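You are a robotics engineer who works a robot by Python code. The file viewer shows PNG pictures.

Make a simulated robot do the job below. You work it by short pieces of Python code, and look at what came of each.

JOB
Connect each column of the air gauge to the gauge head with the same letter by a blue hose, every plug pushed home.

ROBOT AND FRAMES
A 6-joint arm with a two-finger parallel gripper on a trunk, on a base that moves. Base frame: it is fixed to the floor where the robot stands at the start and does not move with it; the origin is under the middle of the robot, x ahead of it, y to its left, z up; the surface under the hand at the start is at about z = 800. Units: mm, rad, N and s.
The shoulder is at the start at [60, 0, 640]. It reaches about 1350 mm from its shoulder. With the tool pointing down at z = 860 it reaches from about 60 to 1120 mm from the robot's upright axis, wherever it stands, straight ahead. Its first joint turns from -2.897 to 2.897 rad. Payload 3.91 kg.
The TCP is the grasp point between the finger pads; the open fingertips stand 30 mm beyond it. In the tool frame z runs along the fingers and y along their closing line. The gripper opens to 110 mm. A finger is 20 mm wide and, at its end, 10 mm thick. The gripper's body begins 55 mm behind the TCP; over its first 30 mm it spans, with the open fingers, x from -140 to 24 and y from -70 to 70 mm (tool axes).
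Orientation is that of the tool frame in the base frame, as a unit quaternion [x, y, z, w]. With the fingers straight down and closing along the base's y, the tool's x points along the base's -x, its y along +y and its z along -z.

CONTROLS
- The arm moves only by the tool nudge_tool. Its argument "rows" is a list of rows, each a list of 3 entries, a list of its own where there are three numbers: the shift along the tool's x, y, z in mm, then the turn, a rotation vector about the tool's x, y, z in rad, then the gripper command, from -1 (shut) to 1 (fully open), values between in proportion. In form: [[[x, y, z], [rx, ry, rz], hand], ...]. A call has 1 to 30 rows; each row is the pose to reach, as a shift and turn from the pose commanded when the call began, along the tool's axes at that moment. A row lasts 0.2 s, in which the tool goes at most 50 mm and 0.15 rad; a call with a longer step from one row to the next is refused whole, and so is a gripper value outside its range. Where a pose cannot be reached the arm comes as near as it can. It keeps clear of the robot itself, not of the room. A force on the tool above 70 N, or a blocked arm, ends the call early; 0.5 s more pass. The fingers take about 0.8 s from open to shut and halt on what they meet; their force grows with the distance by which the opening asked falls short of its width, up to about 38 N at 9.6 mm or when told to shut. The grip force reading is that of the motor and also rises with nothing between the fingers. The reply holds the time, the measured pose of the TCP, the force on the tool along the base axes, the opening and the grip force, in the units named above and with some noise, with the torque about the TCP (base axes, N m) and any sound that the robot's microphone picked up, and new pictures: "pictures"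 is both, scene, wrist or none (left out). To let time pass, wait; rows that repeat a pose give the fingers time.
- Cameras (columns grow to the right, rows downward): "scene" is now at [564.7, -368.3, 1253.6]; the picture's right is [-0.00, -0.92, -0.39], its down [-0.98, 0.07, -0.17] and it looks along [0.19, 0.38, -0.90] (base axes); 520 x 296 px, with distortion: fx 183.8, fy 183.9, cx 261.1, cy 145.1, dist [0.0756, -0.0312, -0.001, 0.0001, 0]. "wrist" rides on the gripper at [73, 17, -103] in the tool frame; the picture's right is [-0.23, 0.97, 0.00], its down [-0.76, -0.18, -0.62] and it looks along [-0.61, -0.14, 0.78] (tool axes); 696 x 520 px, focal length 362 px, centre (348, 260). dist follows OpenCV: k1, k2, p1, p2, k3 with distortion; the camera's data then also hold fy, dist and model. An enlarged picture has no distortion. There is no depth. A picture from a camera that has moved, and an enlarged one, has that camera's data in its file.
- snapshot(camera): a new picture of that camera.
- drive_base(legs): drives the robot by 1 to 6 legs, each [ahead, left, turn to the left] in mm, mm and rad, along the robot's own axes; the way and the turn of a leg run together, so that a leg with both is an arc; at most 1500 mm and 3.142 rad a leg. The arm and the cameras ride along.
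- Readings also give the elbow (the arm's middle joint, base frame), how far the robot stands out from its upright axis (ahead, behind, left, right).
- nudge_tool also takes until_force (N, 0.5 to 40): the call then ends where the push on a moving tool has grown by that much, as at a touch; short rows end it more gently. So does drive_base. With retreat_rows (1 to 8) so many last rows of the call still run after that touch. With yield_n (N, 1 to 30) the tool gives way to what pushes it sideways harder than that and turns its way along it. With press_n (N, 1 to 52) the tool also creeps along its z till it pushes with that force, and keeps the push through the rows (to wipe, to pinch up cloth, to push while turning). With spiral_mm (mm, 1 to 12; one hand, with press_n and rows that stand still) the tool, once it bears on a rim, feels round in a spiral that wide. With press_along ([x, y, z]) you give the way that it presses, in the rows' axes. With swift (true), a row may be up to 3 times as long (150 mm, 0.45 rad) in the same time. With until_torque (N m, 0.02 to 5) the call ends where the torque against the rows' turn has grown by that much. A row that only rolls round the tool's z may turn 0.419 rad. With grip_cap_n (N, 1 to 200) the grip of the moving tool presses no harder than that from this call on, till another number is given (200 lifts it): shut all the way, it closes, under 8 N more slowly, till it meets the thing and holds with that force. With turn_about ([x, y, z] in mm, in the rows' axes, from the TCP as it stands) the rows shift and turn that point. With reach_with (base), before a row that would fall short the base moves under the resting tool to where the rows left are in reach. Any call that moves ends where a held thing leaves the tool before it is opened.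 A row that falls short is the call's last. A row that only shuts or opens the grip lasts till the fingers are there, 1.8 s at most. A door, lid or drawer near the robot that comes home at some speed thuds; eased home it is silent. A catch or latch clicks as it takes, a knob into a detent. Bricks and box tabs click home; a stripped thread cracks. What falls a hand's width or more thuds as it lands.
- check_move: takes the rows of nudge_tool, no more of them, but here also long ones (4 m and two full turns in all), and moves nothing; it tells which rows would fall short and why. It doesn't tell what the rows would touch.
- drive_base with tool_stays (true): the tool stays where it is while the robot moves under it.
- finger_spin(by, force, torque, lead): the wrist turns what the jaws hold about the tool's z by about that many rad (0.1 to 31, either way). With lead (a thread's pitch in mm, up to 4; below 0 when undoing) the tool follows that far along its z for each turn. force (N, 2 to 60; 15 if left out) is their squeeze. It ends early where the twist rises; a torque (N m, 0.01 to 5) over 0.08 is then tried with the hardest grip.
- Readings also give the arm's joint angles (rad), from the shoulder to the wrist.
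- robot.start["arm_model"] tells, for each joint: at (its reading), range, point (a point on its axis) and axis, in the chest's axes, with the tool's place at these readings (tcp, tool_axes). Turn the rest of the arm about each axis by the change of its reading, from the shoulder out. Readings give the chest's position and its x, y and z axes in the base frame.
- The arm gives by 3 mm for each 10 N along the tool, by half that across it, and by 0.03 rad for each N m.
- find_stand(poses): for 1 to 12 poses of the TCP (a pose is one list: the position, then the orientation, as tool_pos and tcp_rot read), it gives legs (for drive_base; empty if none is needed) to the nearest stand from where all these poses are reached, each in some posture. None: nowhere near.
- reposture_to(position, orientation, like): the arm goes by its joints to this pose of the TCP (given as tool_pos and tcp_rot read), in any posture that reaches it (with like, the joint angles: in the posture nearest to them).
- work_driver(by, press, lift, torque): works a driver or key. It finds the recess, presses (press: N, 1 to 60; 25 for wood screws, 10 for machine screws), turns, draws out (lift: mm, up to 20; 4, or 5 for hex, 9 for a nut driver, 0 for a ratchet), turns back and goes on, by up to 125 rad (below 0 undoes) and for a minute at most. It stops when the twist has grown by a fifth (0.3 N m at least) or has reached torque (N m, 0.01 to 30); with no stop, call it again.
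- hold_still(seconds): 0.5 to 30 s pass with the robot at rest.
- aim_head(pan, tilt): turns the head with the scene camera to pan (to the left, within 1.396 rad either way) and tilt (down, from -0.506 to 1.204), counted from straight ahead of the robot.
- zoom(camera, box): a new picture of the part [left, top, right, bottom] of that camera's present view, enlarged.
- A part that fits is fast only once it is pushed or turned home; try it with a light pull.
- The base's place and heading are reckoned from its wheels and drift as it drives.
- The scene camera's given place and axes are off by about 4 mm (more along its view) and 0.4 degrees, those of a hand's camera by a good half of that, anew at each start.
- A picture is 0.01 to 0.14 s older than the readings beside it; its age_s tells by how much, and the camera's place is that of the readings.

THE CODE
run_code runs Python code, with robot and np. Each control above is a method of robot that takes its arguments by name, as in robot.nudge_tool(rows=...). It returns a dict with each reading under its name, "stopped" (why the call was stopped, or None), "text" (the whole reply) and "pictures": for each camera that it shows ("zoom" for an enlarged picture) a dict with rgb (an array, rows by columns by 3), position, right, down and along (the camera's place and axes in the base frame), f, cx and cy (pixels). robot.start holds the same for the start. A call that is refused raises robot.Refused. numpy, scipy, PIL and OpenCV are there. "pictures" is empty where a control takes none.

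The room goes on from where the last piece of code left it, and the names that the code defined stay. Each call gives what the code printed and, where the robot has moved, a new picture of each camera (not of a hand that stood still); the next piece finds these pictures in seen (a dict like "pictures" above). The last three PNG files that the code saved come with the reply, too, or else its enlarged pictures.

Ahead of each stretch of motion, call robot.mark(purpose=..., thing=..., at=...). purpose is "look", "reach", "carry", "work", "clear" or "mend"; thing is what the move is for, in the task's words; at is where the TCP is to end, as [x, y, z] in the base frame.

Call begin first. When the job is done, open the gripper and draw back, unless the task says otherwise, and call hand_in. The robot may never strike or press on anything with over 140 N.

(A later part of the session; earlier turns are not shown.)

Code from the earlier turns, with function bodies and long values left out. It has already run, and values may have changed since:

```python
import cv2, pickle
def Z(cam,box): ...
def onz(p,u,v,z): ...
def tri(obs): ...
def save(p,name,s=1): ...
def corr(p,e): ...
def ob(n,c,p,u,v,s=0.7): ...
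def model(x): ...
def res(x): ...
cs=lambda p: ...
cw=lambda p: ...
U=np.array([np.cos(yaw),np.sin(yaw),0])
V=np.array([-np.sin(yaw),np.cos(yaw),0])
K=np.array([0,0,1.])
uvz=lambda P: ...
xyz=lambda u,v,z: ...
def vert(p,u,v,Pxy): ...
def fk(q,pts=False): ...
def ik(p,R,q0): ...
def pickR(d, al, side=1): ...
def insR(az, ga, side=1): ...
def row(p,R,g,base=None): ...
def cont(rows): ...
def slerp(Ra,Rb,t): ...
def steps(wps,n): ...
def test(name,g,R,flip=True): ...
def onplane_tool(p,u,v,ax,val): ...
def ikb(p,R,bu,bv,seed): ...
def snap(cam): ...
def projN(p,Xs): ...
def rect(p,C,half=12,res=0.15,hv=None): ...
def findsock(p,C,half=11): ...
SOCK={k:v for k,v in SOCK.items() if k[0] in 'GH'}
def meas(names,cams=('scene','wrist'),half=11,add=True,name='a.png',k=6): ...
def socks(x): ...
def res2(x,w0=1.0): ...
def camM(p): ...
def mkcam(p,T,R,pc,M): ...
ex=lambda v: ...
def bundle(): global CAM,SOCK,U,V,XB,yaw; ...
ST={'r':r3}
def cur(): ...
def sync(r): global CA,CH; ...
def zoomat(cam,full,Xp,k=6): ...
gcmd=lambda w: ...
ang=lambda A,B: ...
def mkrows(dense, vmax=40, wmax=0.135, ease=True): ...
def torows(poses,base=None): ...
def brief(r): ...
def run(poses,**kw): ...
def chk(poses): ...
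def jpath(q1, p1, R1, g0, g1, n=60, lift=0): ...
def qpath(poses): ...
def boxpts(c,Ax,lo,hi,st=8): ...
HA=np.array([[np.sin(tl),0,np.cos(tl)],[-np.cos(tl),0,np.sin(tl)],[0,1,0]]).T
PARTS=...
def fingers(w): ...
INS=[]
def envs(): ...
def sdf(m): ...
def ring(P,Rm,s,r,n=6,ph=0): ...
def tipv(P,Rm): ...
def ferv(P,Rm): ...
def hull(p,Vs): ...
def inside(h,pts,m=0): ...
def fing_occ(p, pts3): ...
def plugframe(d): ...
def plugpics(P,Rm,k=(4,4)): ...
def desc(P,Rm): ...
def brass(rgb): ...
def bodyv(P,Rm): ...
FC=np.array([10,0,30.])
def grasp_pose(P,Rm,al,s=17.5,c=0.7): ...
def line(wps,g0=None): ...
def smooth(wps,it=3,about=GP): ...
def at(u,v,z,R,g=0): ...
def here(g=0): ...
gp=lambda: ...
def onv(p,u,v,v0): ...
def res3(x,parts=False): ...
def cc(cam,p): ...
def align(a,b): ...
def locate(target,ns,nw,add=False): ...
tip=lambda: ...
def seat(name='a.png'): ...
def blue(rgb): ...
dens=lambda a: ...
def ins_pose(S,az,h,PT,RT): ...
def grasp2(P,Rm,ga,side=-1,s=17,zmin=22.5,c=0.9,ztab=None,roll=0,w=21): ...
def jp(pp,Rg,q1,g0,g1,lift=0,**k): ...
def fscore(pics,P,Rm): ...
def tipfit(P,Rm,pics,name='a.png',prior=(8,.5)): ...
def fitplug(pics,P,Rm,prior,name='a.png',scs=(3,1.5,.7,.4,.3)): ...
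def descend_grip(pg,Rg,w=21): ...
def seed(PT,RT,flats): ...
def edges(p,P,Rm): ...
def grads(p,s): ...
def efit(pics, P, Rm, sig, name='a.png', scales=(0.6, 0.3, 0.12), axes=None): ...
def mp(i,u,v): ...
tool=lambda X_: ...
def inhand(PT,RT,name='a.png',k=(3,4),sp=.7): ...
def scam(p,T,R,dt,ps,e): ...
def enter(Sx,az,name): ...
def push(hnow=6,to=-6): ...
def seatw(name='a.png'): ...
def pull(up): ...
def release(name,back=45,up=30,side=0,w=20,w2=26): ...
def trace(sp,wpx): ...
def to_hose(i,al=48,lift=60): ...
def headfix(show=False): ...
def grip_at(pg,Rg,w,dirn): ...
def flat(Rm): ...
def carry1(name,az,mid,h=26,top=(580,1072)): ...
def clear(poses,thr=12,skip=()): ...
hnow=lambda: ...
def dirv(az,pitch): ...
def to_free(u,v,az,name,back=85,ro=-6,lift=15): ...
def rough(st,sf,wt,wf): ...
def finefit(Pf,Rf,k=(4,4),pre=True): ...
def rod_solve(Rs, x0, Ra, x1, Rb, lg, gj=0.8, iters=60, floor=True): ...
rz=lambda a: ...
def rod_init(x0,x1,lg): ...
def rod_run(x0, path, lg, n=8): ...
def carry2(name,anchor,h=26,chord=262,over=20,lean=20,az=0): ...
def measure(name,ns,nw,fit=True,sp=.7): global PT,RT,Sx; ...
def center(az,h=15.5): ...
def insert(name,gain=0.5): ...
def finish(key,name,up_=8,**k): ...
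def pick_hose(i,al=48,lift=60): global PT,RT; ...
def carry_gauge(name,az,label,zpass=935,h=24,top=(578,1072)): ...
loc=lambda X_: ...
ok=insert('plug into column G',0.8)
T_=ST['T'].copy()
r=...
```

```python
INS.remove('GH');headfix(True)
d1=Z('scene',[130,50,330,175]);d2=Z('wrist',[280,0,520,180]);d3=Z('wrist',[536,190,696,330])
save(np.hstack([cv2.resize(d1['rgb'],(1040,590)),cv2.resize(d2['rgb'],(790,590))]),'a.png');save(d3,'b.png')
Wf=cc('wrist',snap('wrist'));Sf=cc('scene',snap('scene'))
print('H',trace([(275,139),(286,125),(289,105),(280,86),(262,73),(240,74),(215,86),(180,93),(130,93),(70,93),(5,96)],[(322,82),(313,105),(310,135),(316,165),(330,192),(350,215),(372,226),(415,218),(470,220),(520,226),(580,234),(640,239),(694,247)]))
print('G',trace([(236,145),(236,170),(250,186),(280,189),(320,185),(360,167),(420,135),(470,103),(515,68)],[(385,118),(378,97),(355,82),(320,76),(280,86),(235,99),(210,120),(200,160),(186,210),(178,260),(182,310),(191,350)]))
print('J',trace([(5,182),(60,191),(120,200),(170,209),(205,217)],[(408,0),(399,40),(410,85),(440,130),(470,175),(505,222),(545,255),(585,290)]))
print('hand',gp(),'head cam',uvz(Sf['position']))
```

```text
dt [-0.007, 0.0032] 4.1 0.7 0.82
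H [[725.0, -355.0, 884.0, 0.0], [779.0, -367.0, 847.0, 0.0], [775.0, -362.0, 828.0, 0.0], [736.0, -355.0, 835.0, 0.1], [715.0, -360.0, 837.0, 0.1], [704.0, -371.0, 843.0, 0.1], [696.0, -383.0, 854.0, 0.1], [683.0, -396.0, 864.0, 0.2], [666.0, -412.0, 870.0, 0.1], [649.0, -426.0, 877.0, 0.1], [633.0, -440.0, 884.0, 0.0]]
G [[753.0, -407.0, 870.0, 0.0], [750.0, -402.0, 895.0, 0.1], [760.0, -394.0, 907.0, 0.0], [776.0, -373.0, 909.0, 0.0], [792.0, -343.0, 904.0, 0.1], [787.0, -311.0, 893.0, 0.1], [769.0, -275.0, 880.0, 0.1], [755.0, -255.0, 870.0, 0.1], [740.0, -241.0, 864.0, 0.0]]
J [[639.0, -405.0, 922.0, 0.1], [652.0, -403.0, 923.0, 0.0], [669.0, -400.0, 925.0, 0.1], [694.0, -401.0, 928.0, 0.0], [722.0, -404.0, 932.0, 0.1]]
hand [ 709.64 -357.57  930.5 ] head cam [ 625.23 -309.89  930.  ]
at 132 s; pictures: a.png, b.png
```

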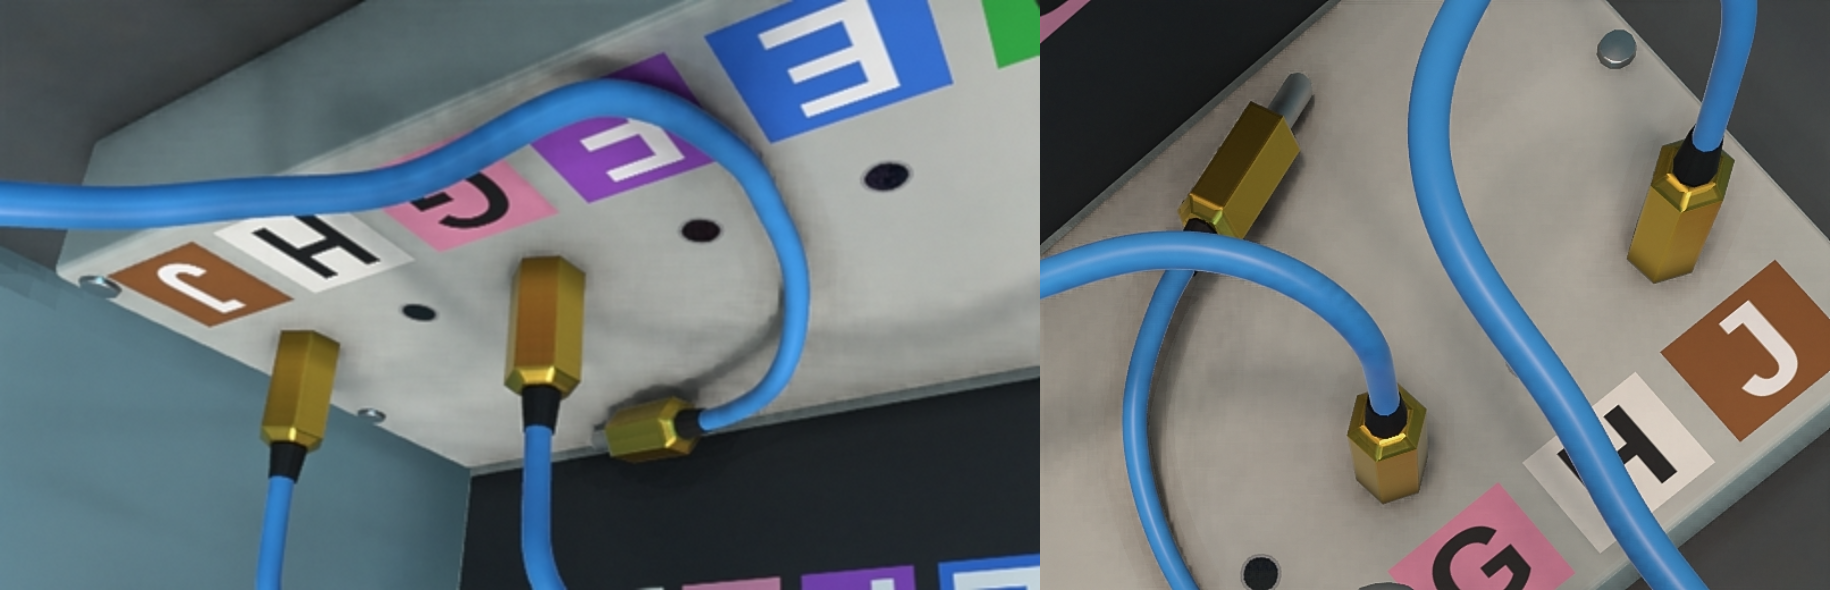

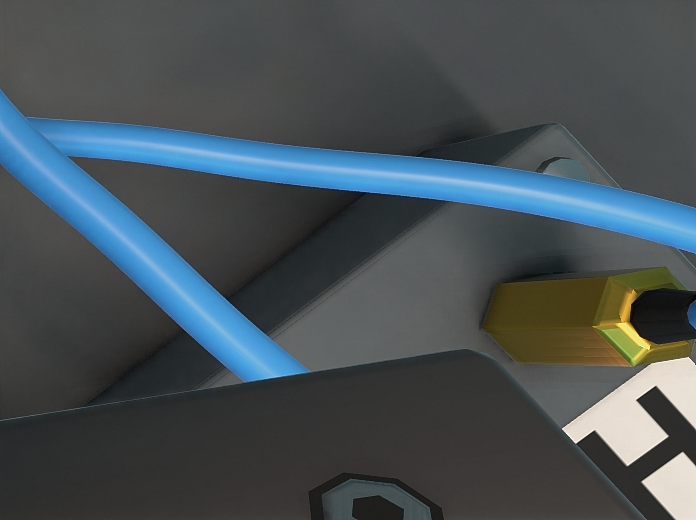

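```python
Pf,Rf=finefit(*rough((247,143),(269,140),(360,25),(326,76)),k=(6,6))
bu=uvz(np.array([*ST['r']['robot x, y, heading'][:2],0]));print('base',bu)
for q,u,ah in (([0.768,0.187,0,1.714,0.187,1.319,0.368],670.5,640),([0.824,0.26,0,1.534,0.145,1.485,0.246],666.1,650),([0.799,0.239,0,1.62,0.01,1.243,-0.356],670.8,686),([1.319,0.161,0,1.784,1.155,1.178,-1.798],504.7,438),([1.255,0.29,0,1.744,1.223,1.093,-1.873],565.3,498)):
    p,R=fk(np.array(q));d=R.T@U;print('dir',d.round(2),'measured',round(bu[0]+ah-u,1),{k:round(float((v@d).max())) for k,v in PARTS.items()})
for q,v,ri in (([0.824,0.26,0,1.534,0.145,1.485,0.246],-287.4,638),([0.799,0.239,0,1.62,0.01,1.243,-0.356],-305.9,602),([0.768,0.187,0,1.714,0.187,1.319,0.368],-223.2,575),([0.953,0.318,0,1.588,0.578,0.649,2.269],-462.1,724),([1.0,0.344,0,1.548,0.777,0.951,1.78],-437.1,721)):
    p,R=fk(np.array(q));d=-R.T@V;print('dir',d.round(2),'measured',round(v-(bu[1]-ri),1),{k:round(float((w@d).max())) for k,w in PARTS.items()})
def nominal(ga):
    a=np.radians(90-ga);d=np.array([-np.cos(a),0,np.sin(a)]);n=np.array([np.sin(a),0,np.cos(a)])
    return FC-5.6*n+17.8*d,np.array([[0,1,0],np.cross(d,[0,1,0]),d]).T
for ga in (42,36,30,24):
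    for az in (-35,-30,-20,0):
        p_,R_=ins_pose(SOCK['GH'],az,0,*nominal(ga));print(ga,az,end=' ');clear([(p_,R_,18)],9,skip=('gbase',))
```

```text
rough [ 822. -440.  838.] [ 804. -399.  848.] [0.1 0.7] 45.9
plug front [ 814.8  -426.03  843.14] az -67.1 pitch -9.5 roll -0.3
[2.96 3.57] tip [ 820.2 -438.8  840.8]
base [100.53 219.9    0.  ]
dir [-0.37  0.92  0.07] measured 70.0 {'body': 55, 'rear': 50, 'wcam': 26, 'head': 80}
dir [-0.46  0.89  0.01] measured 84.4 {'body': 58, 'rear': 54, 'wcam': 26, 'head': 94}
dir [-0.9   0.43  0.03] measured 115.7 {'body': 43, 'rear': 44, 'wcam': -23, 'head': 120}
dir [-0.49  0.    0.87] measured 33.8 {'body': -36, 'rear': -52, 'wcam': -113, 'head': 12}
dir [-0.48  0.    0.88] measured 33.2 {'body': -37, 'rear': -53, 'wcam': -113, 'head': 11}
dir [-0.87 -0.45 -0.2 ] measured 130.7 {'body': 62, 'rear': 99, 'wcam': -25, 'head': 139}
dir [-0.43 -0.9   0.02] measured 76.2 {'body': 58, 'rear': 54, 'wcam': -4, 'head': 91}
dir [-0.92 -0.36 -0.18] measured 131.9 {'body': 57, 'rear': 94, 'wcam': -32, 'head': 138}
dir [0.32 0.9  0.29] measured 42.0 {'body': 41, 'rear': 30, 'wcam': 59, 'head': 17}
dir [0.01 1.   0.  ] measured 64.0 {'body': 54, 'rear': 58, 'wcam': 68, 'head': 48}
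42 -35 clearance: {'fing-plugGJ': (9.0, 0), 'fing-plugGG': (0.9, 0)}
42 -30 clearance: {'head-plugHJ': (-2.5, 0), 'fing-plugGJ': (8.0, 0), 'fing-plugGG': (2.5, 0)}
42 -20 clearance: {'head-plugHJ': (-2.0, 0), 'fing-plugGJ': (6.8, 0), 'fing-plugGG': (5.5, 0)}
42 0 clearance: {'head-plugHH': (-2.6, 0), 'head-plugHJ': (-2.6, 0), 'fing-plugGJ': (7.5, 0), 'fing-plugGG': (7.5, 0)}
36 -35 clearance: {'fing-plugGJ': (9.0, 0), 'fing-plugGG': (0.8, 0)}
36 -30 clearance: {'head-plugHJ': (4.8, 0), 'fing-plugGJ': (8.0, 0), 'fing-plugGG': (2.3, 0)}
36 -20 clearance: {'head-plugHJ': (5.6, 0), 'fing-plugGJ': (6.8, 0), 'fing-plugGG': (5.4, 0)}
36 0 clearance: {'head-plugHH': (5.0, 0), 'head-plugHJ': (5.0, 0), 'fing-plugGJ': (7.5, 0), 'fing-plugGG': (7.5, 0)}
30 -35 clearance: {'fing-plugGJ': (9.0, 0), 'fing-plugGG': (0.9, 0)}
30 -30 clearance: {'fing-plugGJ': (8.0, 0), 'fing-plugGG': (2.5, 0)}
30 -20 clearance: {'fing-plugGJ': (6.8, 0), 'fing-plugGG': (5.4, 0)}
30 0 clearance: {'fing-plugGJ': (7.5, 0), 'fing-plugGG': (7.5, 0)}
24 -35 clearance: {'fing-plugGJ': (9.0, 0), 'fing-plugGG': (1.2, 0)}
24 -30 clearance: {'fing-plugGJ': (8.0, 0), 'fing-plugGG': (3.0, 0)}
24 -20 clearance: {'fing-plugGJ': (6.8, 0), 'fing-plugGG': (5.5, 0)}
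24 0 clearance: {'fing-plugGJ': (7.5, 0), 'fing-plugGG': (7.5, 0)}
at 132 s; pictures: a.png
```

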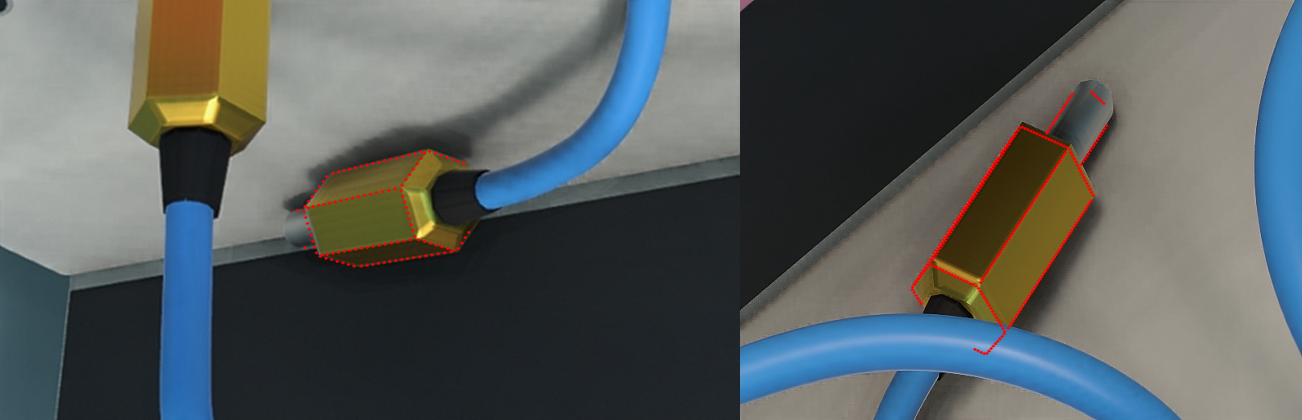

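```python
PARTS['head']=np.vstack([boxpts([-84.6,0,-129],HA,[20,-20,-40],[86,43,40]),[[-84.6+27*np.cos(a),y,-129+27*np.sin(a)] for a in np.linspace(0,6.28,16) for y in (-27,0,27)]])
PARTS['wcam']=boxpts(CAM['wrist'][0],CAM['wrist'][1],[-28,-22,-28],[28,22,2])
D1,D2=cc('scene',d1),cc('wrist',d2)
sp=[(703,420),(745,410),(778,380),(795,335),(798,290),(788,240),(765,190),(735,150),(700,122)]
wp_=[(1190,245),(1170,290),(1150,340),(1137,390),(1134,430),(1140,480),(1155,530),(1180,585)]
W=dens(np.array([((a-1040+.5)/1.135-.5,(b+.5)/1.135-.5) for a,b in wp_]))
HP=[]
for u,v in sp:
    c=[(tri([(D1,(u-.5)/2,(v-.5)/2),(D2,a,b)])) for a,b in W];k=np.argmin([e[0] for _,e in c]);print((u,v),uvz(c[k][0]).round(1),round(c[k][1][0],1),k)
for z in (838,843):
    print(z,[uvz(onz(D2,a,b,z)).round(0).tolist()[:2] for a,b in W[::40]],[uvz(onz(D1,(u-.5)/2,(v-.5)/2,z)).round(0).tolist()[:2] for u,v in sp])
Sx=locate('GF',['GF','GE','GD'],['GF','GD','GC']);print(uvz(Sx))
```

```text
(703, 420) [ 803.5 -396.9  847.6] 0.0 14
(745, 410) [ 792.5 -381.2  852.1] 0.0 86
(778, 380) [ 750.8 -357.4  867.2] 0.0 277
(795, 335) [ 774.6 -362.9  846.1] 0.3 214
(798, 290) [ 780.8 -363.8  832.4] 0.0 214
(788, 240) [ 755.9 -356.7  837.1] 0.0 299
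(765, 190) [ 851.3 -398.1  748. ] 0.0 76
(735, 150) [ 897.9 -429.1  686.2] 0.1 14
(700, 122) [ 915.5 -446.4  653.3] 6.9 0
838 [[811.0, -402.0], [806.0, -393.0], [801.0, -384.0], [795.0, -376.0], [789.0, -370.0], [781.0, -365.0], [772.0, -361.0], [761.0, -358.0]] [[824.0, -407.0], [823.0, -394.0], [809.0, -380.0], [789.0, -368.0], [772.0, -361.0], [755.0, -356.0], [739.0, -354.0], [728.0, -355.0], [720.0, -357.0]]
843 [[808.0, -401.0], [803.0, -392.0], [798.0, -384.0], [792.0, -376.0], [787.0, -370.0], [779.0, -365.0], [770.0, -361.0], [759.0, -358.0]] [[813.0, -402.0], [812.0, -390.0], [799.0, -376.0], [780.0, -365.0], [764.0, -358.0], [748.0, -354.0], [733.0, -352.0], [723.0, -352.0], [715.0, -354.0]]
socket offset [-0.43 -0.6   0.32] [-1.6  0.2  2.2] res mm [-0.12 -0.   -0.35 -0.04 -0.45 -0.03 -0.44  0.07 -0.35  0.04 -0.19  0.02]
[ 747.55 -370.47  836.16]
at 132 s; pictures: b.png
```

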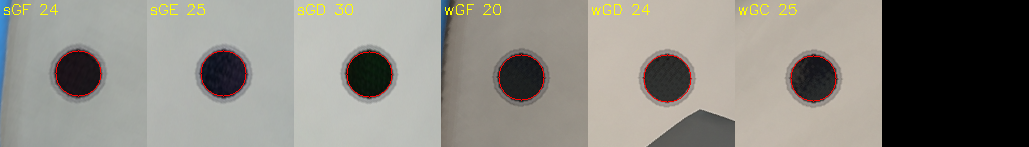

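```python
Rq=insR(-20,30);FC1=np.array([-10,0,30.]);Q=xyz(768,-360,837.1);pq=Q-Rq@FC1;z=Rq[:,2]
po=mkrows(smooth([here(19),(pq-62*z,Rq,20),(pq-35*z,Rq,20)]),vmax=16);clear(po+[(pq,Rq,20)],15)
robot.mark(purpose='mend',thing='hose H, pulled out of the gauge',at=pq.round().tolist())
r=run(po);headfix(True)
Sx=locate('GF',['GE','GD','GC'],['GE','GD','GC','GH']);print(uvz(Sx))
```

```text
clearance: {'fing-gbase': (1.3, 7)}
uvz [ 745.9 -352.6  898.6] F [ 0.  -0.3 -0.3] M [-0.01 -0.01  0.02] w 19.4 gf 0.0 q [0.829, 0.243, 0.0, 1.642, 0.337, 0.808, 2.478] so [677.0, 305.0, 305.0, 620.0] stop None
   >> joints allow a turn about the tool's z of: [0.524, -5.411]
   >> stops so far: 1, the hardest at 74 N
dt [-0.0072, 0.003] 5.5 0.7 0.85
socket offset [ 0.89 -0.11  0.02] [-1.9  0.2 -1.2] res mm [ 0.01  0.04 -0.07  0.04 -0.03  0.    0.02  0.1  -0.09  0.05]
[ 748.87 -369.98  835.85]
at 133 s; pictures: scene, wrist, b.png
```

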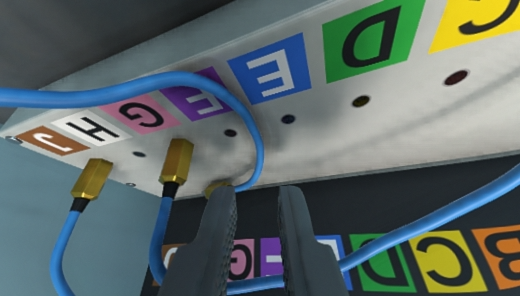

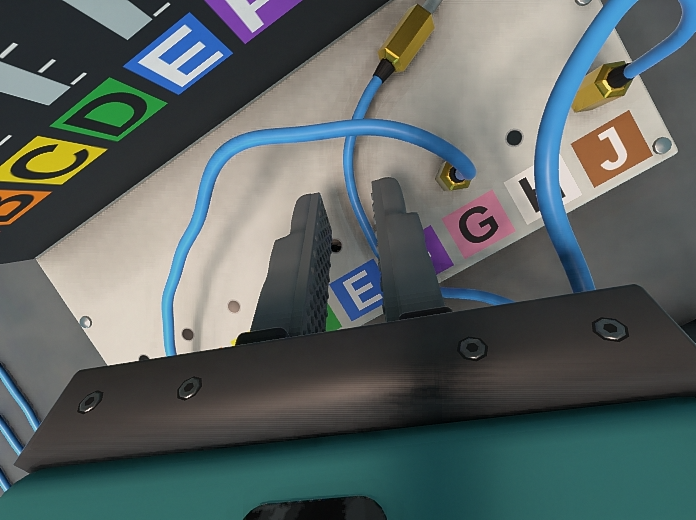

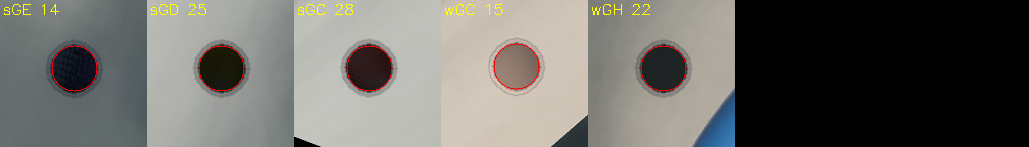

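```python
Q=xyz(769,-360,836.7);pq=Q-Rq@FC1
r=run([(pq-d*z,Rq,20) for d in (30,25,20,15,10,6,3,1,0)],until_force=4)
if not r['stopped']:
    r=run([(ST['T'],ST['R'],0)])
```

```text
uvz [ 761.9 -357.6  867.3] F [ 0.7 -0.7  0.5] M [0.04 0.02 0.  ] w 19.4 gf 0.1 q [0.815, 0.283, 0.0, 1.642, 0.326, 0.768, 2.485] so [694.0, 305.0, 305.0, 625.0] stop None
   >> joints allow a turn about the tool's z of: [0.524, -5.411]
   >> stops so far: 1, the hardest at 74 N
uvz [ 761.7 -358.2  867. ] F [-0.1  0.1  0.6] M [-0.02 -0.01  0.  ] w 4.1 gf 38.1 q [0.815, 0.283, 0.0, 1.644, 0.333, 0.763, 2.48] so [692.0, 305.0, 305.0, 626.0] stop None
   >> mean force: [-0.15, 0.26, 0.17]
   >> joints allow a turn about the tool's z of: [0.524, -5.411]
   >> stops so far: 1, the hardest at 74 N
at 137 s; pictures: scene, wrist
```

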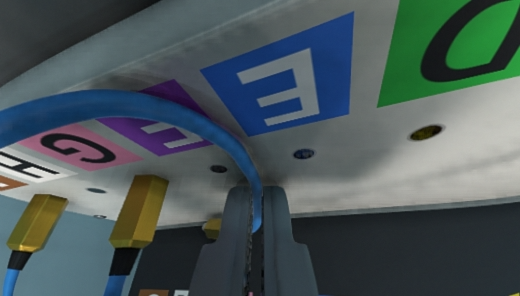

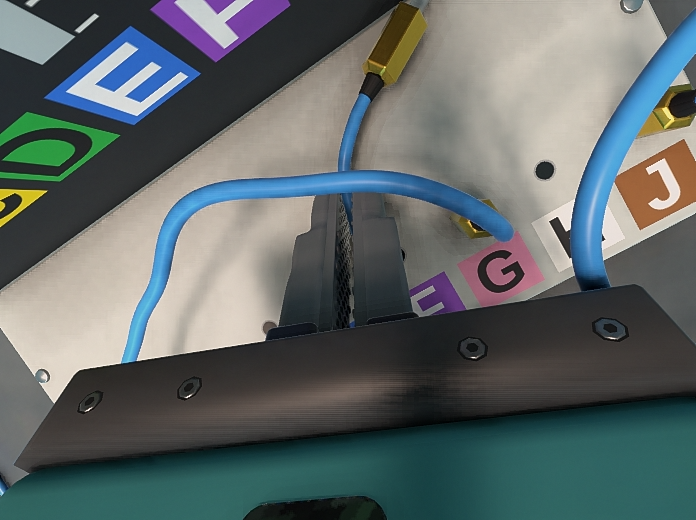

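```python
T_=ST['T'].copy();R_=ST['R'].copy();pe=T_+xyz(-80,37,3)
po=mkrows(smooth([here(),(T_+xyz(-25,9,5),R_,0),(pe,R_,0)]),vmax=8);clear(po,12)
r=run(po,until_force=4)
if not r['stopped']: r=run([(ST['T'],ST['R'],24)]);headfix()
```

```text
clearance: {'fing-gbase': (0.9, 0)}
uvz [ 682.9 -321.6  870.1] F [ 0.4  0.3 -0.6] M [ 0.01 -0.02  0.  ] w 4.1 gf 37.5 q [0.866, 0.154, 0.0, 1.813, 0.375, 0.745, 2.396] so [612.0, 305.0, 305.0, 589.0] stop None
   >> joints allow a turn about the tool's z of: [0.524, -5.411]
   >> stops so far: 1, the hardest at 74 N
uvz [ 683.1 -321.2  870.5] F [ 0.3 -0.9  0. ] M [ 0.   -0.02 -0.01] w 24.1 gf 0.0 q [0.866, 0.154, 0.0, 1.812, 0.374, 0.747, 2.4] so [615.0, 305.0, 305.0, 589.0] stop None
   >> mean force: [-0.16, -0.27, 0.26]
   >> joints allow a turn about the tool's z of: [0.524, -5.411]
   >> stops so far: 1, the hardest at 74 N
at 141 s; pictures: scene, wrist, 675_zoom.png
```

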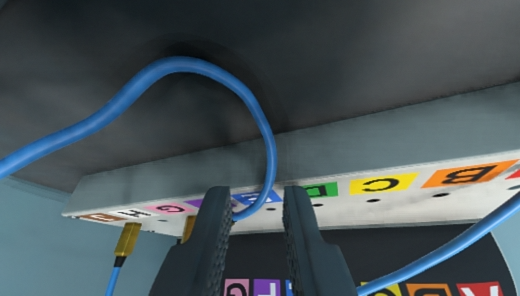

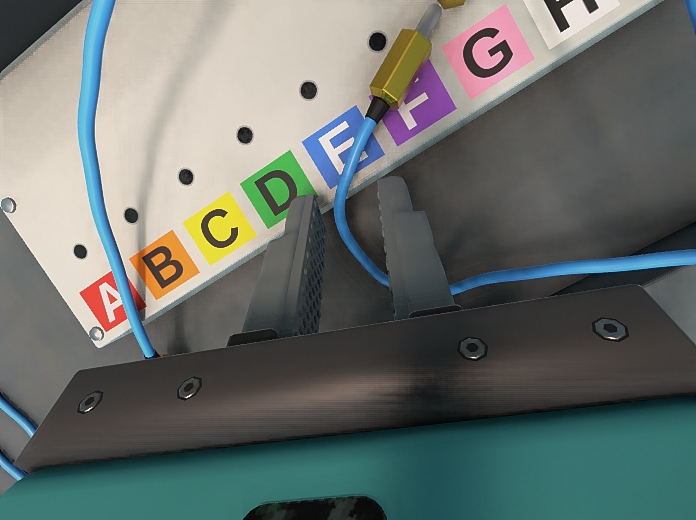

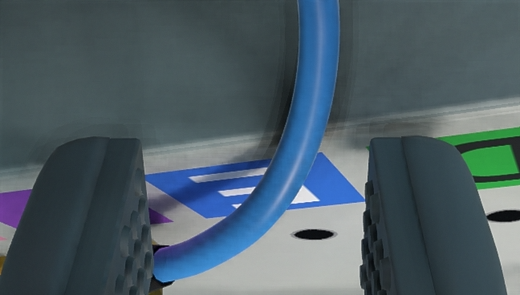

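```python
Wf=cc('wrist',snap('wrist'))
t_=onz(Wf,436,8,842);f_=onz(Wf,373,120,843);print(uvz(t_),uvz(f_),np.linalg.norm(t_-f_))
Rf=plugframe(t_-f_);Pf=(t_+f_)/2+10*Rf[:,2]
pics=[plugpics(Pf,Rf,(4,3.5))[-1]]
Pf,Rf,m=fitplug(pics,Pf,Rf,(3,.15),None);Pf,Rf,s,m=efit(pics,Pf,Rf,[1,1,1,.04,.04,.1],'a.png',scales=(.3,.15));desc(Pf,Rf)
for ga in (50,46,42,38):
    pg,Rg,zc=grasp2(Pf,Rf,ga,ztab=835.9,s=19,c=.7,w=5);print(ga,round(zc,1),end=' ');clear([(pg,Rg,22)],10)
    P2,R2=Rg.T@(Pf-pg),Rg.T@Rf;print('   PT',P2,'corner',round(float((np.array([10,0,30])-P2)@R2[:,2]),1))
    for az in (-20,-10,0):
        p_,R_=ins_pose(SOCK['GH'],az,0,P2,R2);print('     ins',az,end=' ');clear([(p_,R_,18)],20,skip=('gbase',))
```

```text
[ 744.04 -392.78  842.  ] [ 721.98 -351.85  843.  ] 46.50343956742809
plug front [ 739.4  -381.87  840.  ] az -62.9 pitch 1.1 roll -26.3
50 34.8 clearance: {'head-gbase': (-0.5, 0), 'fing-gbase': (0.8, 0)}
   PT [14.55  0.   47.01] corner -14.4
     ins -20 clearance: {'wcam-plugHJ': (11.0, 0), 'fing-plugGJ': (9.5, 0), 'fing-plugGG': (5.5, 0)}
     ins -10 clearance: {'wcam-plugHJ': (-0.2, 0), 'fing-plugGJ': (8.2, 0), 'fing-plugGG': (7.0, 0)}
     ins 0 clearance: {'wcam-plugHJ': (0.3, 0), 'fing-plugGJ': (7.7, 0), 'fing-plugGG': (7.7, 0)}
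46 35.8 clearance: {'head-gbase': (-7.3, 0), 'fing-gbase': (0.8, 0)}
   PT [13.67 -0.   49.  ] corner -15.8
     ins -20 clearance: {'wcam-plugHJ': (14.4, 0), 'fing-plugGJ': (9.7, 0), 'fing-plugGG': (5.4, 0)}
     ins -10 clearance: {'wcam-plugHJ': (2.3, 0), 'fing-plugGJ': (8.5, 0), 'fing-plugGG': (7.0, 0)}
     ins 0 clearance: {'wcam-plugHJ': (7.4, 0), 'fing-plugGJ': (7.7, 0), 'fing-plugGG': (7.7, 0)}
42 37.0 clearance: {'head-gbase': (-14.0, 0), 'fing-gbase': (0.8, 0)}
   PT [12.71 -0.   51.12] corner -17.5
     ins -20 clearance: {'wcam-plugHJ': (19.3, 0), 'fing-plugGJ': (10.1, 0), 'fing-plugGG': (5.5, 0)}
     ins -10 clearance: {'wcam-plugHJ': (14.2, 0), 'fing-plugGJ': (8.8, 0), 'fing-plugGG': (7.0, 0)}
     ins 0 clearance: {'wcam-plugHJ': (18.9, 0), 'fing-plugGJ': (7.8, 0), 'fing-plugGG': (7.8, 0)}
38 38.4 clearance: {'head-gbase': (-15.4, 0), 'fing-gbase': (0.8, 0)}
   PT [11.7  -0.   53.37] corner -19.5
     ins -20 clearance: {'fing-plugGJ': (10.6, 0), 'fing-plugGG': (5.5, 0)}
     ins -10 clearance: {'fing-plugGJ': (9.4, 0), 'fing-plugGG': (7.0, 0)}
     ins 0 clearance: {'fing-plugGJ': (8.1, 0), 'fing-plugGG': (8.1, 0)}
at 141 s; pictures: a.png
```

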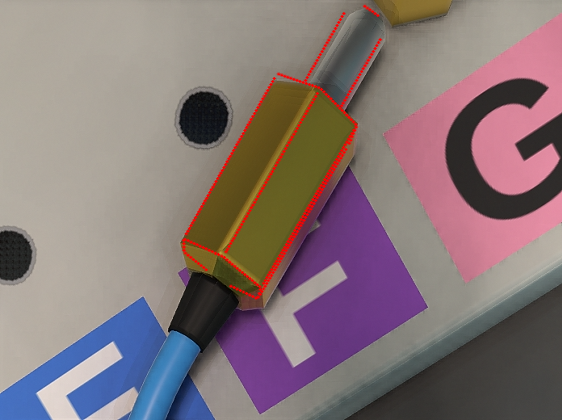

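```python
def corner_pose(P,d,az,al,ztop,s=18.3,c=.8):
    R=insR(az,al);g=P-s*d;g=np.array([g[0],g[1],ztop+c]);return g-R@FC1,R
d=dirv(-61.7,0);Pf=xyz(737.4,-380.5,842.3);Rf=plugframe(d)
pg,Rg=corner_pose(Pf,d,-47,44,835.9);clear([(pg,Rg,28)],12)
z=Rg[:,2];pp=pg+K*32-z*12
po=mkrows(smooth([here(24),(ST['T']+K*38,slerp(ST['R'],Rg,.3),26),(pp,Rg,28)]),vmax=14,wmax=.1);clear(po,12);chk(po)
robot.mark(purpose='mend',thing='loose plug of hose H',at=pg.round().tolist())
r=run(po,until_force=4);headfix(True)
pics=plugpics(Pf,Rf,(3,4));Pf,Rf,s,m=efit(pics,Pf,Rf,[2,2,1.5,.03,.06,.05],'a.png',scales=(.8,.35,.15));desc(Pf,Rf);print(m)
```

```text
clearance: {'head-hblock': (8.4, 0), 'head-gbase': (8.7, 0), 'fing-gbase': (0.9, 0)}
clearance: {'fing-gbase': (11.2, 0)}
8 rows: would fall short: row 7, 8 (row 7: joint 6 at its end (1 is at the shoulder); short by 5.0 mm and 0.052 rad; no clear posture reaches the last pose from here; it does with the base 100.0 mm ahead and 0.0 to the left; it does with the tool turned by [0.105, -0.157, 0.175] rad about the base axes; with reach_with the robot looks for a place from which the rows are in reach)
uvz [ 705.1 -343.7  908.1] F [-0.1  0.1  0.2] M [-0.04 -0.04 -0.01] w 26.6 gf 0.0 q [0.806, 0.124, 0.0, 1.829, 0.105, 0.454, 2.995] so [646.0, 305.0, 305.0, 595.0] stop None
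   >> out of reach, approached as far as the arm can: row 7 (row 7: joint 6 at its end (1 is at the shoulder); short by 5.0 mm and 0.052 rad)
   >> joints allow a turn about the tool's z of: [0.0, -5.934]
   >> stops so far: 1, the hardest at 74 N
dt [-0.0074, 0.004] 4.8 0.7 0.87
plug front [ 735.37 -382.65  843.8 ] az -61.7 pitch 2.2 roll 8.7
[2.22 2.23]
at 145 s; pictures: scene, wrist, a.png
```

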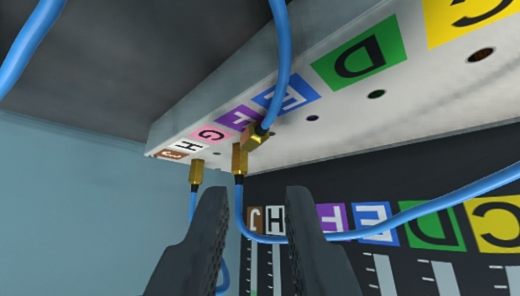

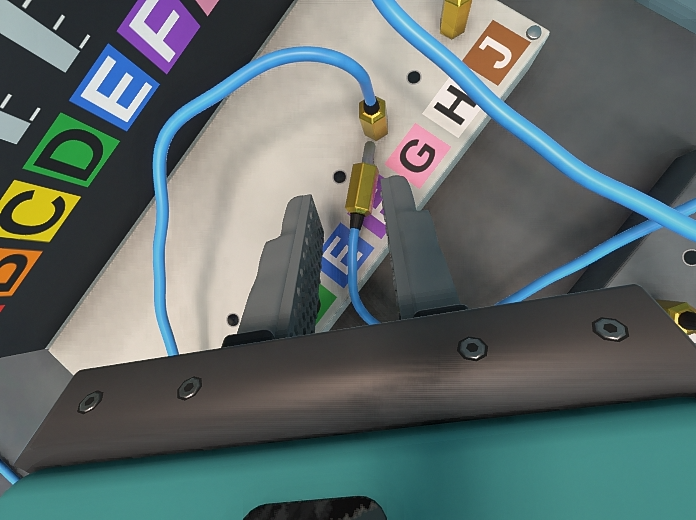

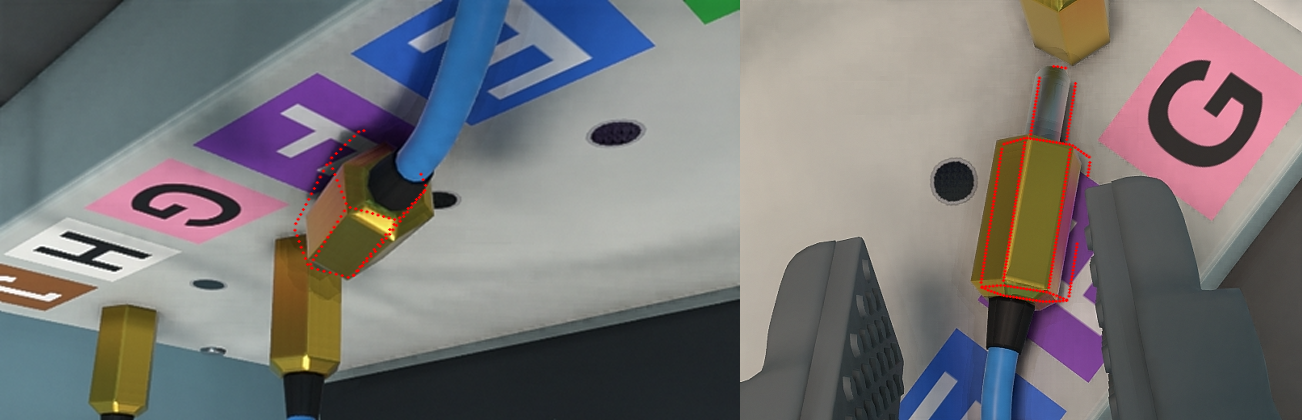

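```python
a,e1=tri([mp(0,329,271),mp(1,1048,140)]);b,e2=tri([mp(0,386,222),mp(1,1028,287)]);c_,e3=tri([mp(0,413,163),mp(1,1003,348)])
print(uvz(a),uvz(b),uvz(c_),np.round([e1[0],e2[0],e3[0]],2))
d=(a-b);Rf=plugframe(d);Pf=a-6.4*K;desc(Pf,Rf)
Pf,Rf,s,m=efit(pics,Pf,Rf,[.7,.7,.7,.03,.03,.08],'a.png',scales=(.3,.15));desc(Pf,Rf);print(m)
Sx=locate('GE',['GE','GD','GH'],['GF','GH']);print(uvz(Sx))
def chk(poses):
    k=int(np.ceil(len(poses)/30));ps=poses[::-1][::k][::-1];t=robot.check_move(rows=torows(ps))['text']
    print(len(poses),'rows:',t)
    if 'every row' not in t: raise RuntimeError('path falls short')
for az in (-44,-42,-40):
    pg,Rg=corner_pose(Pf,Rf[:,2],az,44,Sx[2]);print(az,ik(pg,Rg,ST['q'])[0],end=' ');clear([(pg,Rg,29)],12)
```

```text
[ 734.51 -383.11  849.81] [ 723.54 -361.44  850.43] [ 720.87 -352.33  845.63] [0.06 1.27 0.05]
plug front [ 734.51 -383.11  843.41] az -63.1 pitch -1.5 roll 0.0
plug front [ 735.3  -382.71  843.63] az -62.0 pitch 1.8 roll 9.2
[2.15 2.29]
socket offset [-0.57 -0.52  0.83] [-1.   0.1 -1. ] res mm [-0.09 -0.02 -0.17  0.08 -0.12  0.03 -0.2   0.14 -0.3   0.07]
[ 747.41 -336.51  836.66]
-44 [0.8  0.17 0.   1.86 0.09 0.34 3.03] clearance: {'head-hblock': (6.6, 0), 'fing-gbase': (1.6, 0)}
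-42 [0.81 0.17 0.   1.86 0.17 0.35 2.92] clearance: {'head-hblock': (6.3, 0), 'fing-gbase': (1.6, 0)}
-40 [0.82 0.18 0.   1.86 0.26 0.36 2.81] clearance: {'head-hblock': (5.5, 0), 'fing-gbase': (1.6, 0)}
at 145 s; pictures: a.png, b.png
```

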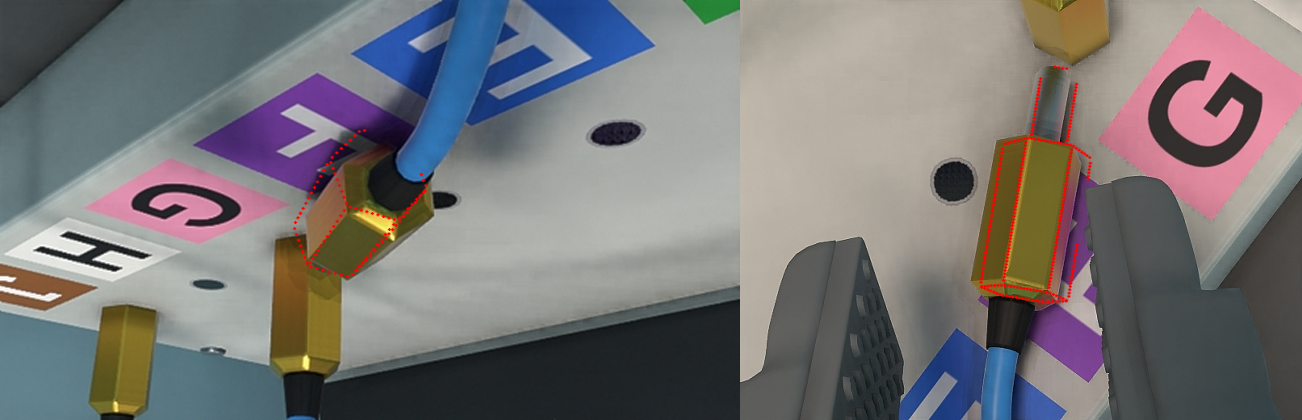

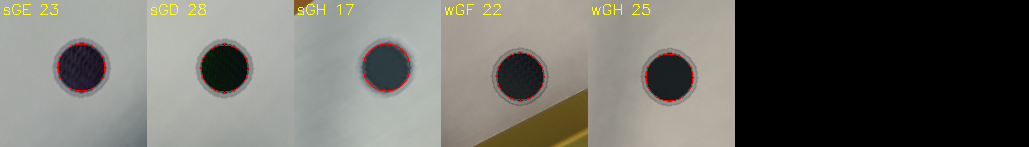

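```python
Pf=xyz(736.8,-381.8,843.2);d=dirv(-62,0)
pg,Rg=corner_pose(Pf,d,-41,44,Sx[2],s=18.0,c=.9)
po=mkrows(line([(pg+K*16,Rg,30),(pg+K*4,Rg,30)]),vmax=5)+[(pg+K*1.5,Rg,30),(pg,Rg,30)];chk(po)
r=run(po,until_force=4)
if not r['stopped']:
    r=run([(ST['T'],ST['R'],0)]);headfix(True)
    a=np.radians(44);dT=np.array([np.cos(a),0,np.sin(a)]);nT=np.array([-np.sin(a),0,np.cos(a)])
    PT=FC1-6.0*nT+18*dT;RT=np.array([[0,1,0],np.cross(dT,[0,1,0]),dT]).T
    PT,RT=inhand(*seed(PT,RT,r['grip_width']<12.4),sp=1.2)
```

```text
13 rows: every row is in reach
uvz [ 717.8 -357.7  865.9] F [ 0.1 -0.6  0.6] M [-0.01 -0.03  0.  ] w 29.8 gf 0.1 q [0.813, 0.171, 0.0, 1.857, 0.192, 0.353, 2.89] so [659.0, 305.0, 305.0, 611.0] stop None
   >> joints allow a turn about the tool's z of: [0.0, -5.934]
   >> stops so far: 1, the hardest at 74 N
uvz [ 718.  -358.   865.8] F [0.5 0.2 0.9] M [ 0.01  0.   -0.05] w 12.0 gf 38.6 q [0.813, 0.173, 0.0, 1.855, 0.19, 0.354, 2.892] so [654.0, 305.0, 305.0, 604.0] stop None
   >> mean force: [-0.1, 0.11, -0.15]
   >> joints allow a turn about the tool's z of: [0.0, -5.934]
   >> stops so far: 1, the hardest at 74 N
dt [-0.007, 0.004] 3.5 0.8 0.86
in hand [ 8.11 -0.05 37.35] gamma -46.1 side -0.1 roll -27.1 [2.62 2.45]
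at 148 s; pictures: scene, wrist, a.png
```

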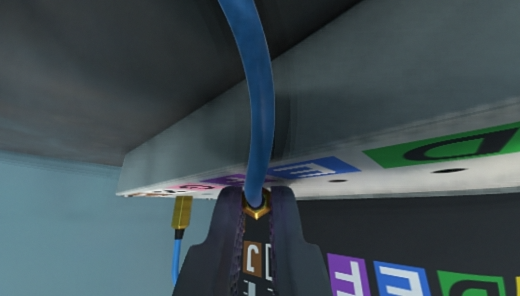

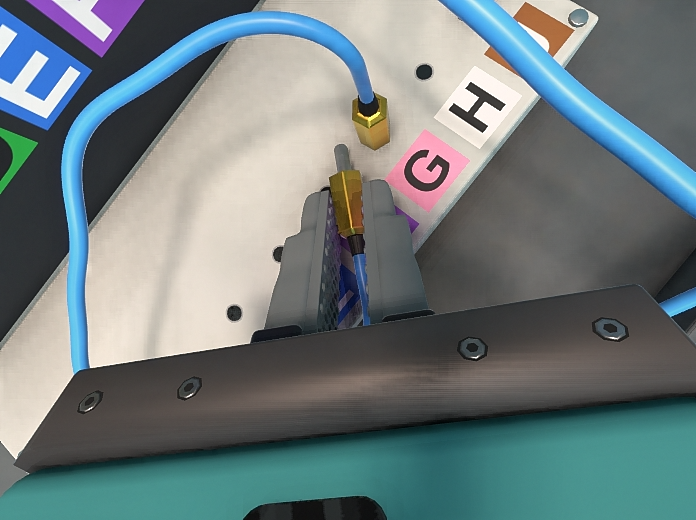

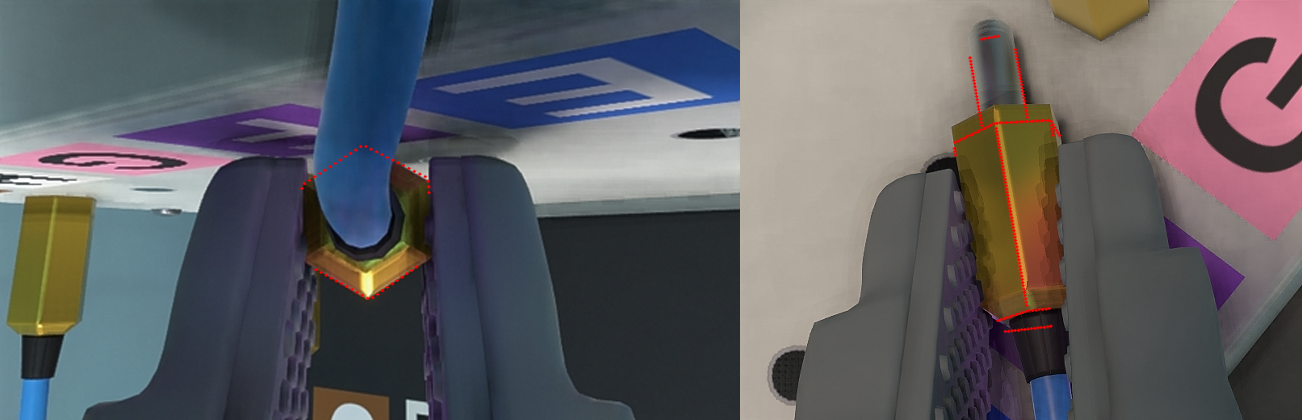

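```python
def inhand2(PT,RT,name='a.png',ds=(-3,-1.5,0,1.5,3),k=(3,4)):
    P=ST['T']+ST['R']@PT;Rm=ST['R']@RT;pics=plugpics(P,Rm,k);sig=[1,.4,1,.04,.04,.15];best=None
    for s in ds:
        o=efit(pics,P+s*Rm[:,2],Rm,sig,None,scales=(.3,.15),axes=ST['R'])
        if best is None or sum(o[3])>sum(best[3]): best=o
    P,Rm,s,m=efit(pics,best[0],best[1],sig,name,scales=(.15,),axes=ST['R'])
    PT2=ST['R'].T@(P-ST['T']);RT2=ST['R'].T@Rm;d=RT2[:,2]
    print('in hand',PT2.round(2),'gamma',round(np.degrees(np.arctan2(-d[0],d[2])),1),'side',round(np.degrees(np.arcsin(d[1])),1),'roll',round(np.degrees(np.arcsin(RT2[1,1])),1),m)
    return PT2,RT2
PT,RT=inhand2(PT,RT,ds=(1.5,2.7,4))
ph,Rh=ins_pose(SOCK['GH'],-18,24,PT,RT);Rn=ST['R'];g0=gp()
Rm_=Rn@ex([0,0,-np.pi/2]);Rm_=slerp(Rm_,Rh@ex([0,0,np.pi/2]),.5)
print('head side at mid roll',uvz(-Rm_[:,0]))
wp=[here(),at(g0[0]-12,g0[1]+10,g0[2]+70,Rn),at(705,-335,945,slerp(Rn,Rm_,.5)),at(703,-335,950,Rm_),at(705,-345,940,slerp(Rm_,Rh,.6)),at(712,-370,922,Rh),at(724,-437,915,Rh),at(745,-439,905,Rh),(ph,Rh,0)]
po=mkrows(smooth(wp,2),vmax=16,wmax=.12);clear(po[1:]+[(ph-24*K,Rh,18)],15);chk(po);print(qpath(po)[::5].round(2))
```

```text
in hand [ 9.85 -0.03 38.76] gamma -46.3 side -0.1 roll -27.3 [2.36 3.48]
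head side at mid roll [-0.49 -0.87 -0.  ]
clearance: {'fing-plugGG': (5.8, 39), 'fing-plugGJ': (6.2, 39), 'wcam-plugHJ': (6.8, 39), 'fing-gbase': (5.9, 39)}
40 rows: every row is in reach
[[ 0.81  0.17  0.    1.85  0.19  0.37  2.89]
 [ 0.82  0.1   0.    1.82  0.21  0.46  2.62]
 [ 0.84  0.06  0.    1.83  0.36  0.48  1.88]
 [ 0.87  0.06  0.    1.82  0.46  0.54  1.18]
 [ 0.88  0.07  0.    1.8   0.56  0.57  0.49]
 [ 0.9   0.09  0.    1.79  0.68  0.6  -0.22]
 [ 0.93  0.14  0.    1.76  0.73  0.66 -0.88]
 [ 0.96  0.26  0.    1.62  0.74  0.71 -1.09]]
at 148 s; pictures: scene, wrist, a.png
```

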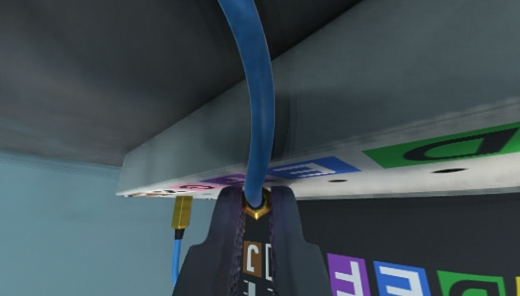

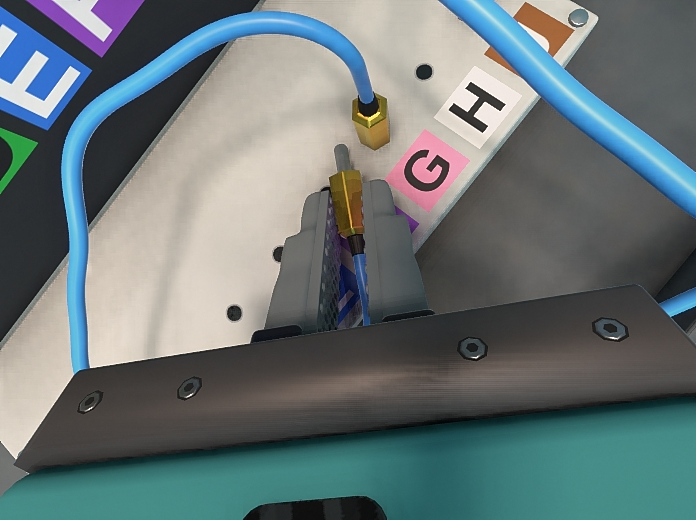

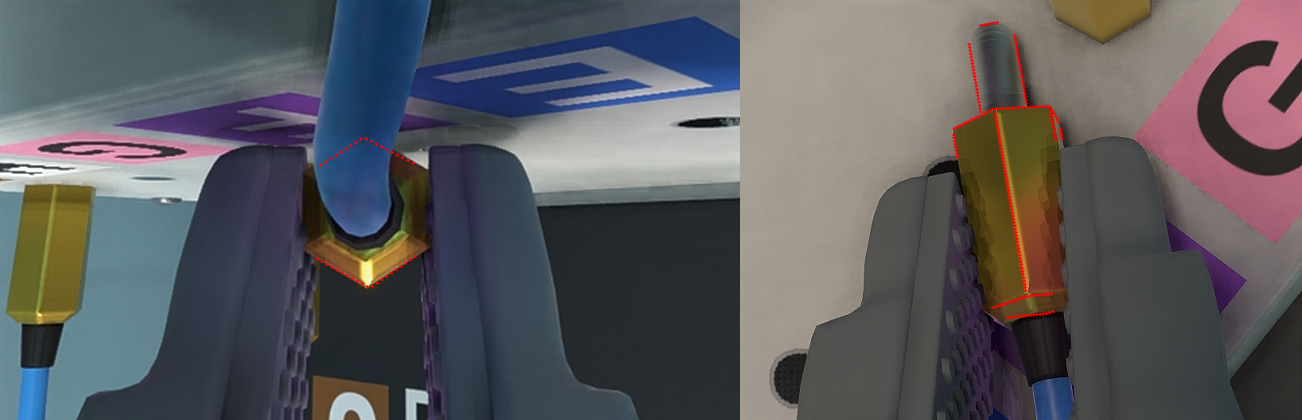

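```python
ph,Rh=ins_pose(SOCK['GH'],-20,24,PT,RT)
wp=[here(),at(g0[0]-15,g0[1]+12,g0[2]+70,Rn),at(703,-335,945,slerp(Rn,Rm_,.5)),at(703,-335,950,Rm_),at(705,-342,942,slerp(Rm_,Rh,.6)),at(710,-362,925,Rh)]
po=mkrows(smooth(wp,2),vmax=16,wmax=.135);clear(po[1:],15);chk(po)
robot.mark(purpose='mend',thing='hose H back to column H',at=(ph-24*K).round().tolist())
r=run(po,until_force=5);headfix(True)
```

```text
clearance: {}
31 rows: every row is in reach
uvz [ 696.9 -356.2  945.5] F [0.3 0.3 0. ] M [-0.02  0.04 -0.01] w 12.0 gf 37.7 q [0.916, 0.129, 0.0, 1.766, 0.7, 0.646, -1.011] so [643.0, 305.0, 305.0, 617.0] stop None
   >> joints allow a turn about the tool's z of: [4.014, -1.92]
   >> stops so far: 1, the hardest at 74 N
dt [0.0078, -0.003] 5.8 0.7 0.76
at 158 s; pictures: scene, wrist, 722_zoom.png
```

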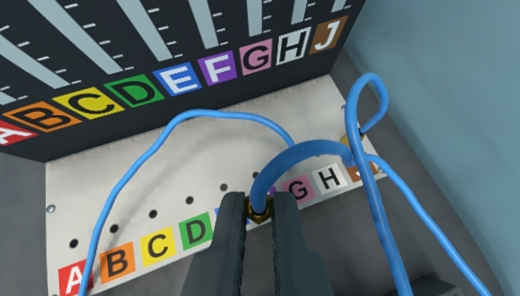

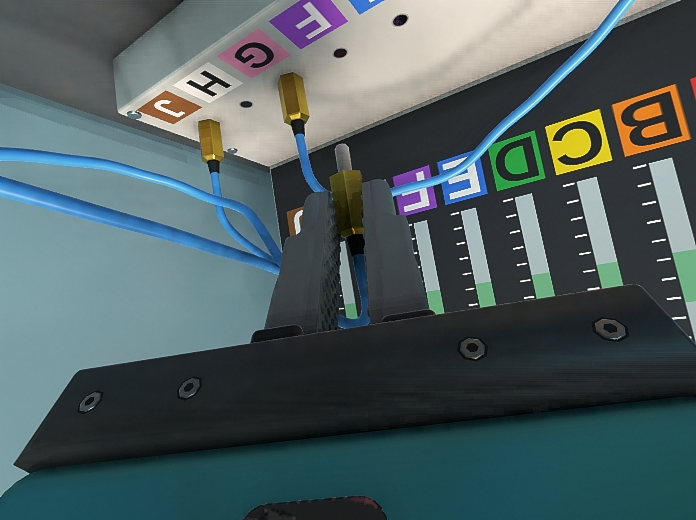

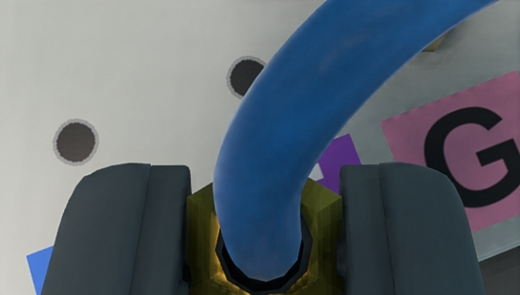

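```python
wp=[here(),at(718,-410,915,Rh),at(730,-439,908,Rh),at(747,-438,898,Rh),(ph,Rh,0)]
po=mkrows(smooth(wp,2),vmax=10,wmax=.135);clear(po[1:],15);chk(po)
r=run(po,until_force=5)
e=measure('GH',['GF','GE','GD','GH'],['GH','GF','GE'],sp=.8)
```

```text
clearance: {'fing-plugGG': (10.5, 12), 'fing-plugGJ': (14.8, 12)}
14 rows: every row is in reach
uvz [ 730.3 -429.   895.4] F [ 0.5  0.1 -0.9] M [-0.02  0.02  0.01] w 12.0 gf 37.7 q [0.942, 0.276, 0.0, 1.669, 0.773, 0.621, -1.108] so [675.0, 305.0, 305.0, 691.0] stop None
   >> joints allow a turn about the tool's z of: [4.014, -1.92]
   >> stops so far: 1, the hardest at 74 N
socket offset [ 4.01  0.49 -1.9 ] [ 5.8 -0.4 22.6] res mm [ 0.16 -0.03  1.64  0.28  1.82  0.02  0.37  0.06]
in hand [ 9.84  0.38 38.65] gamma -46.9 side -0.2 roll -27.8 [2.38 3.02]
tip-socket [-1.72  1.   13.72] axis [-0.009, -0.004, -1.0]
at 163 s; pictures: scene, wrist, b.png, a.png
```

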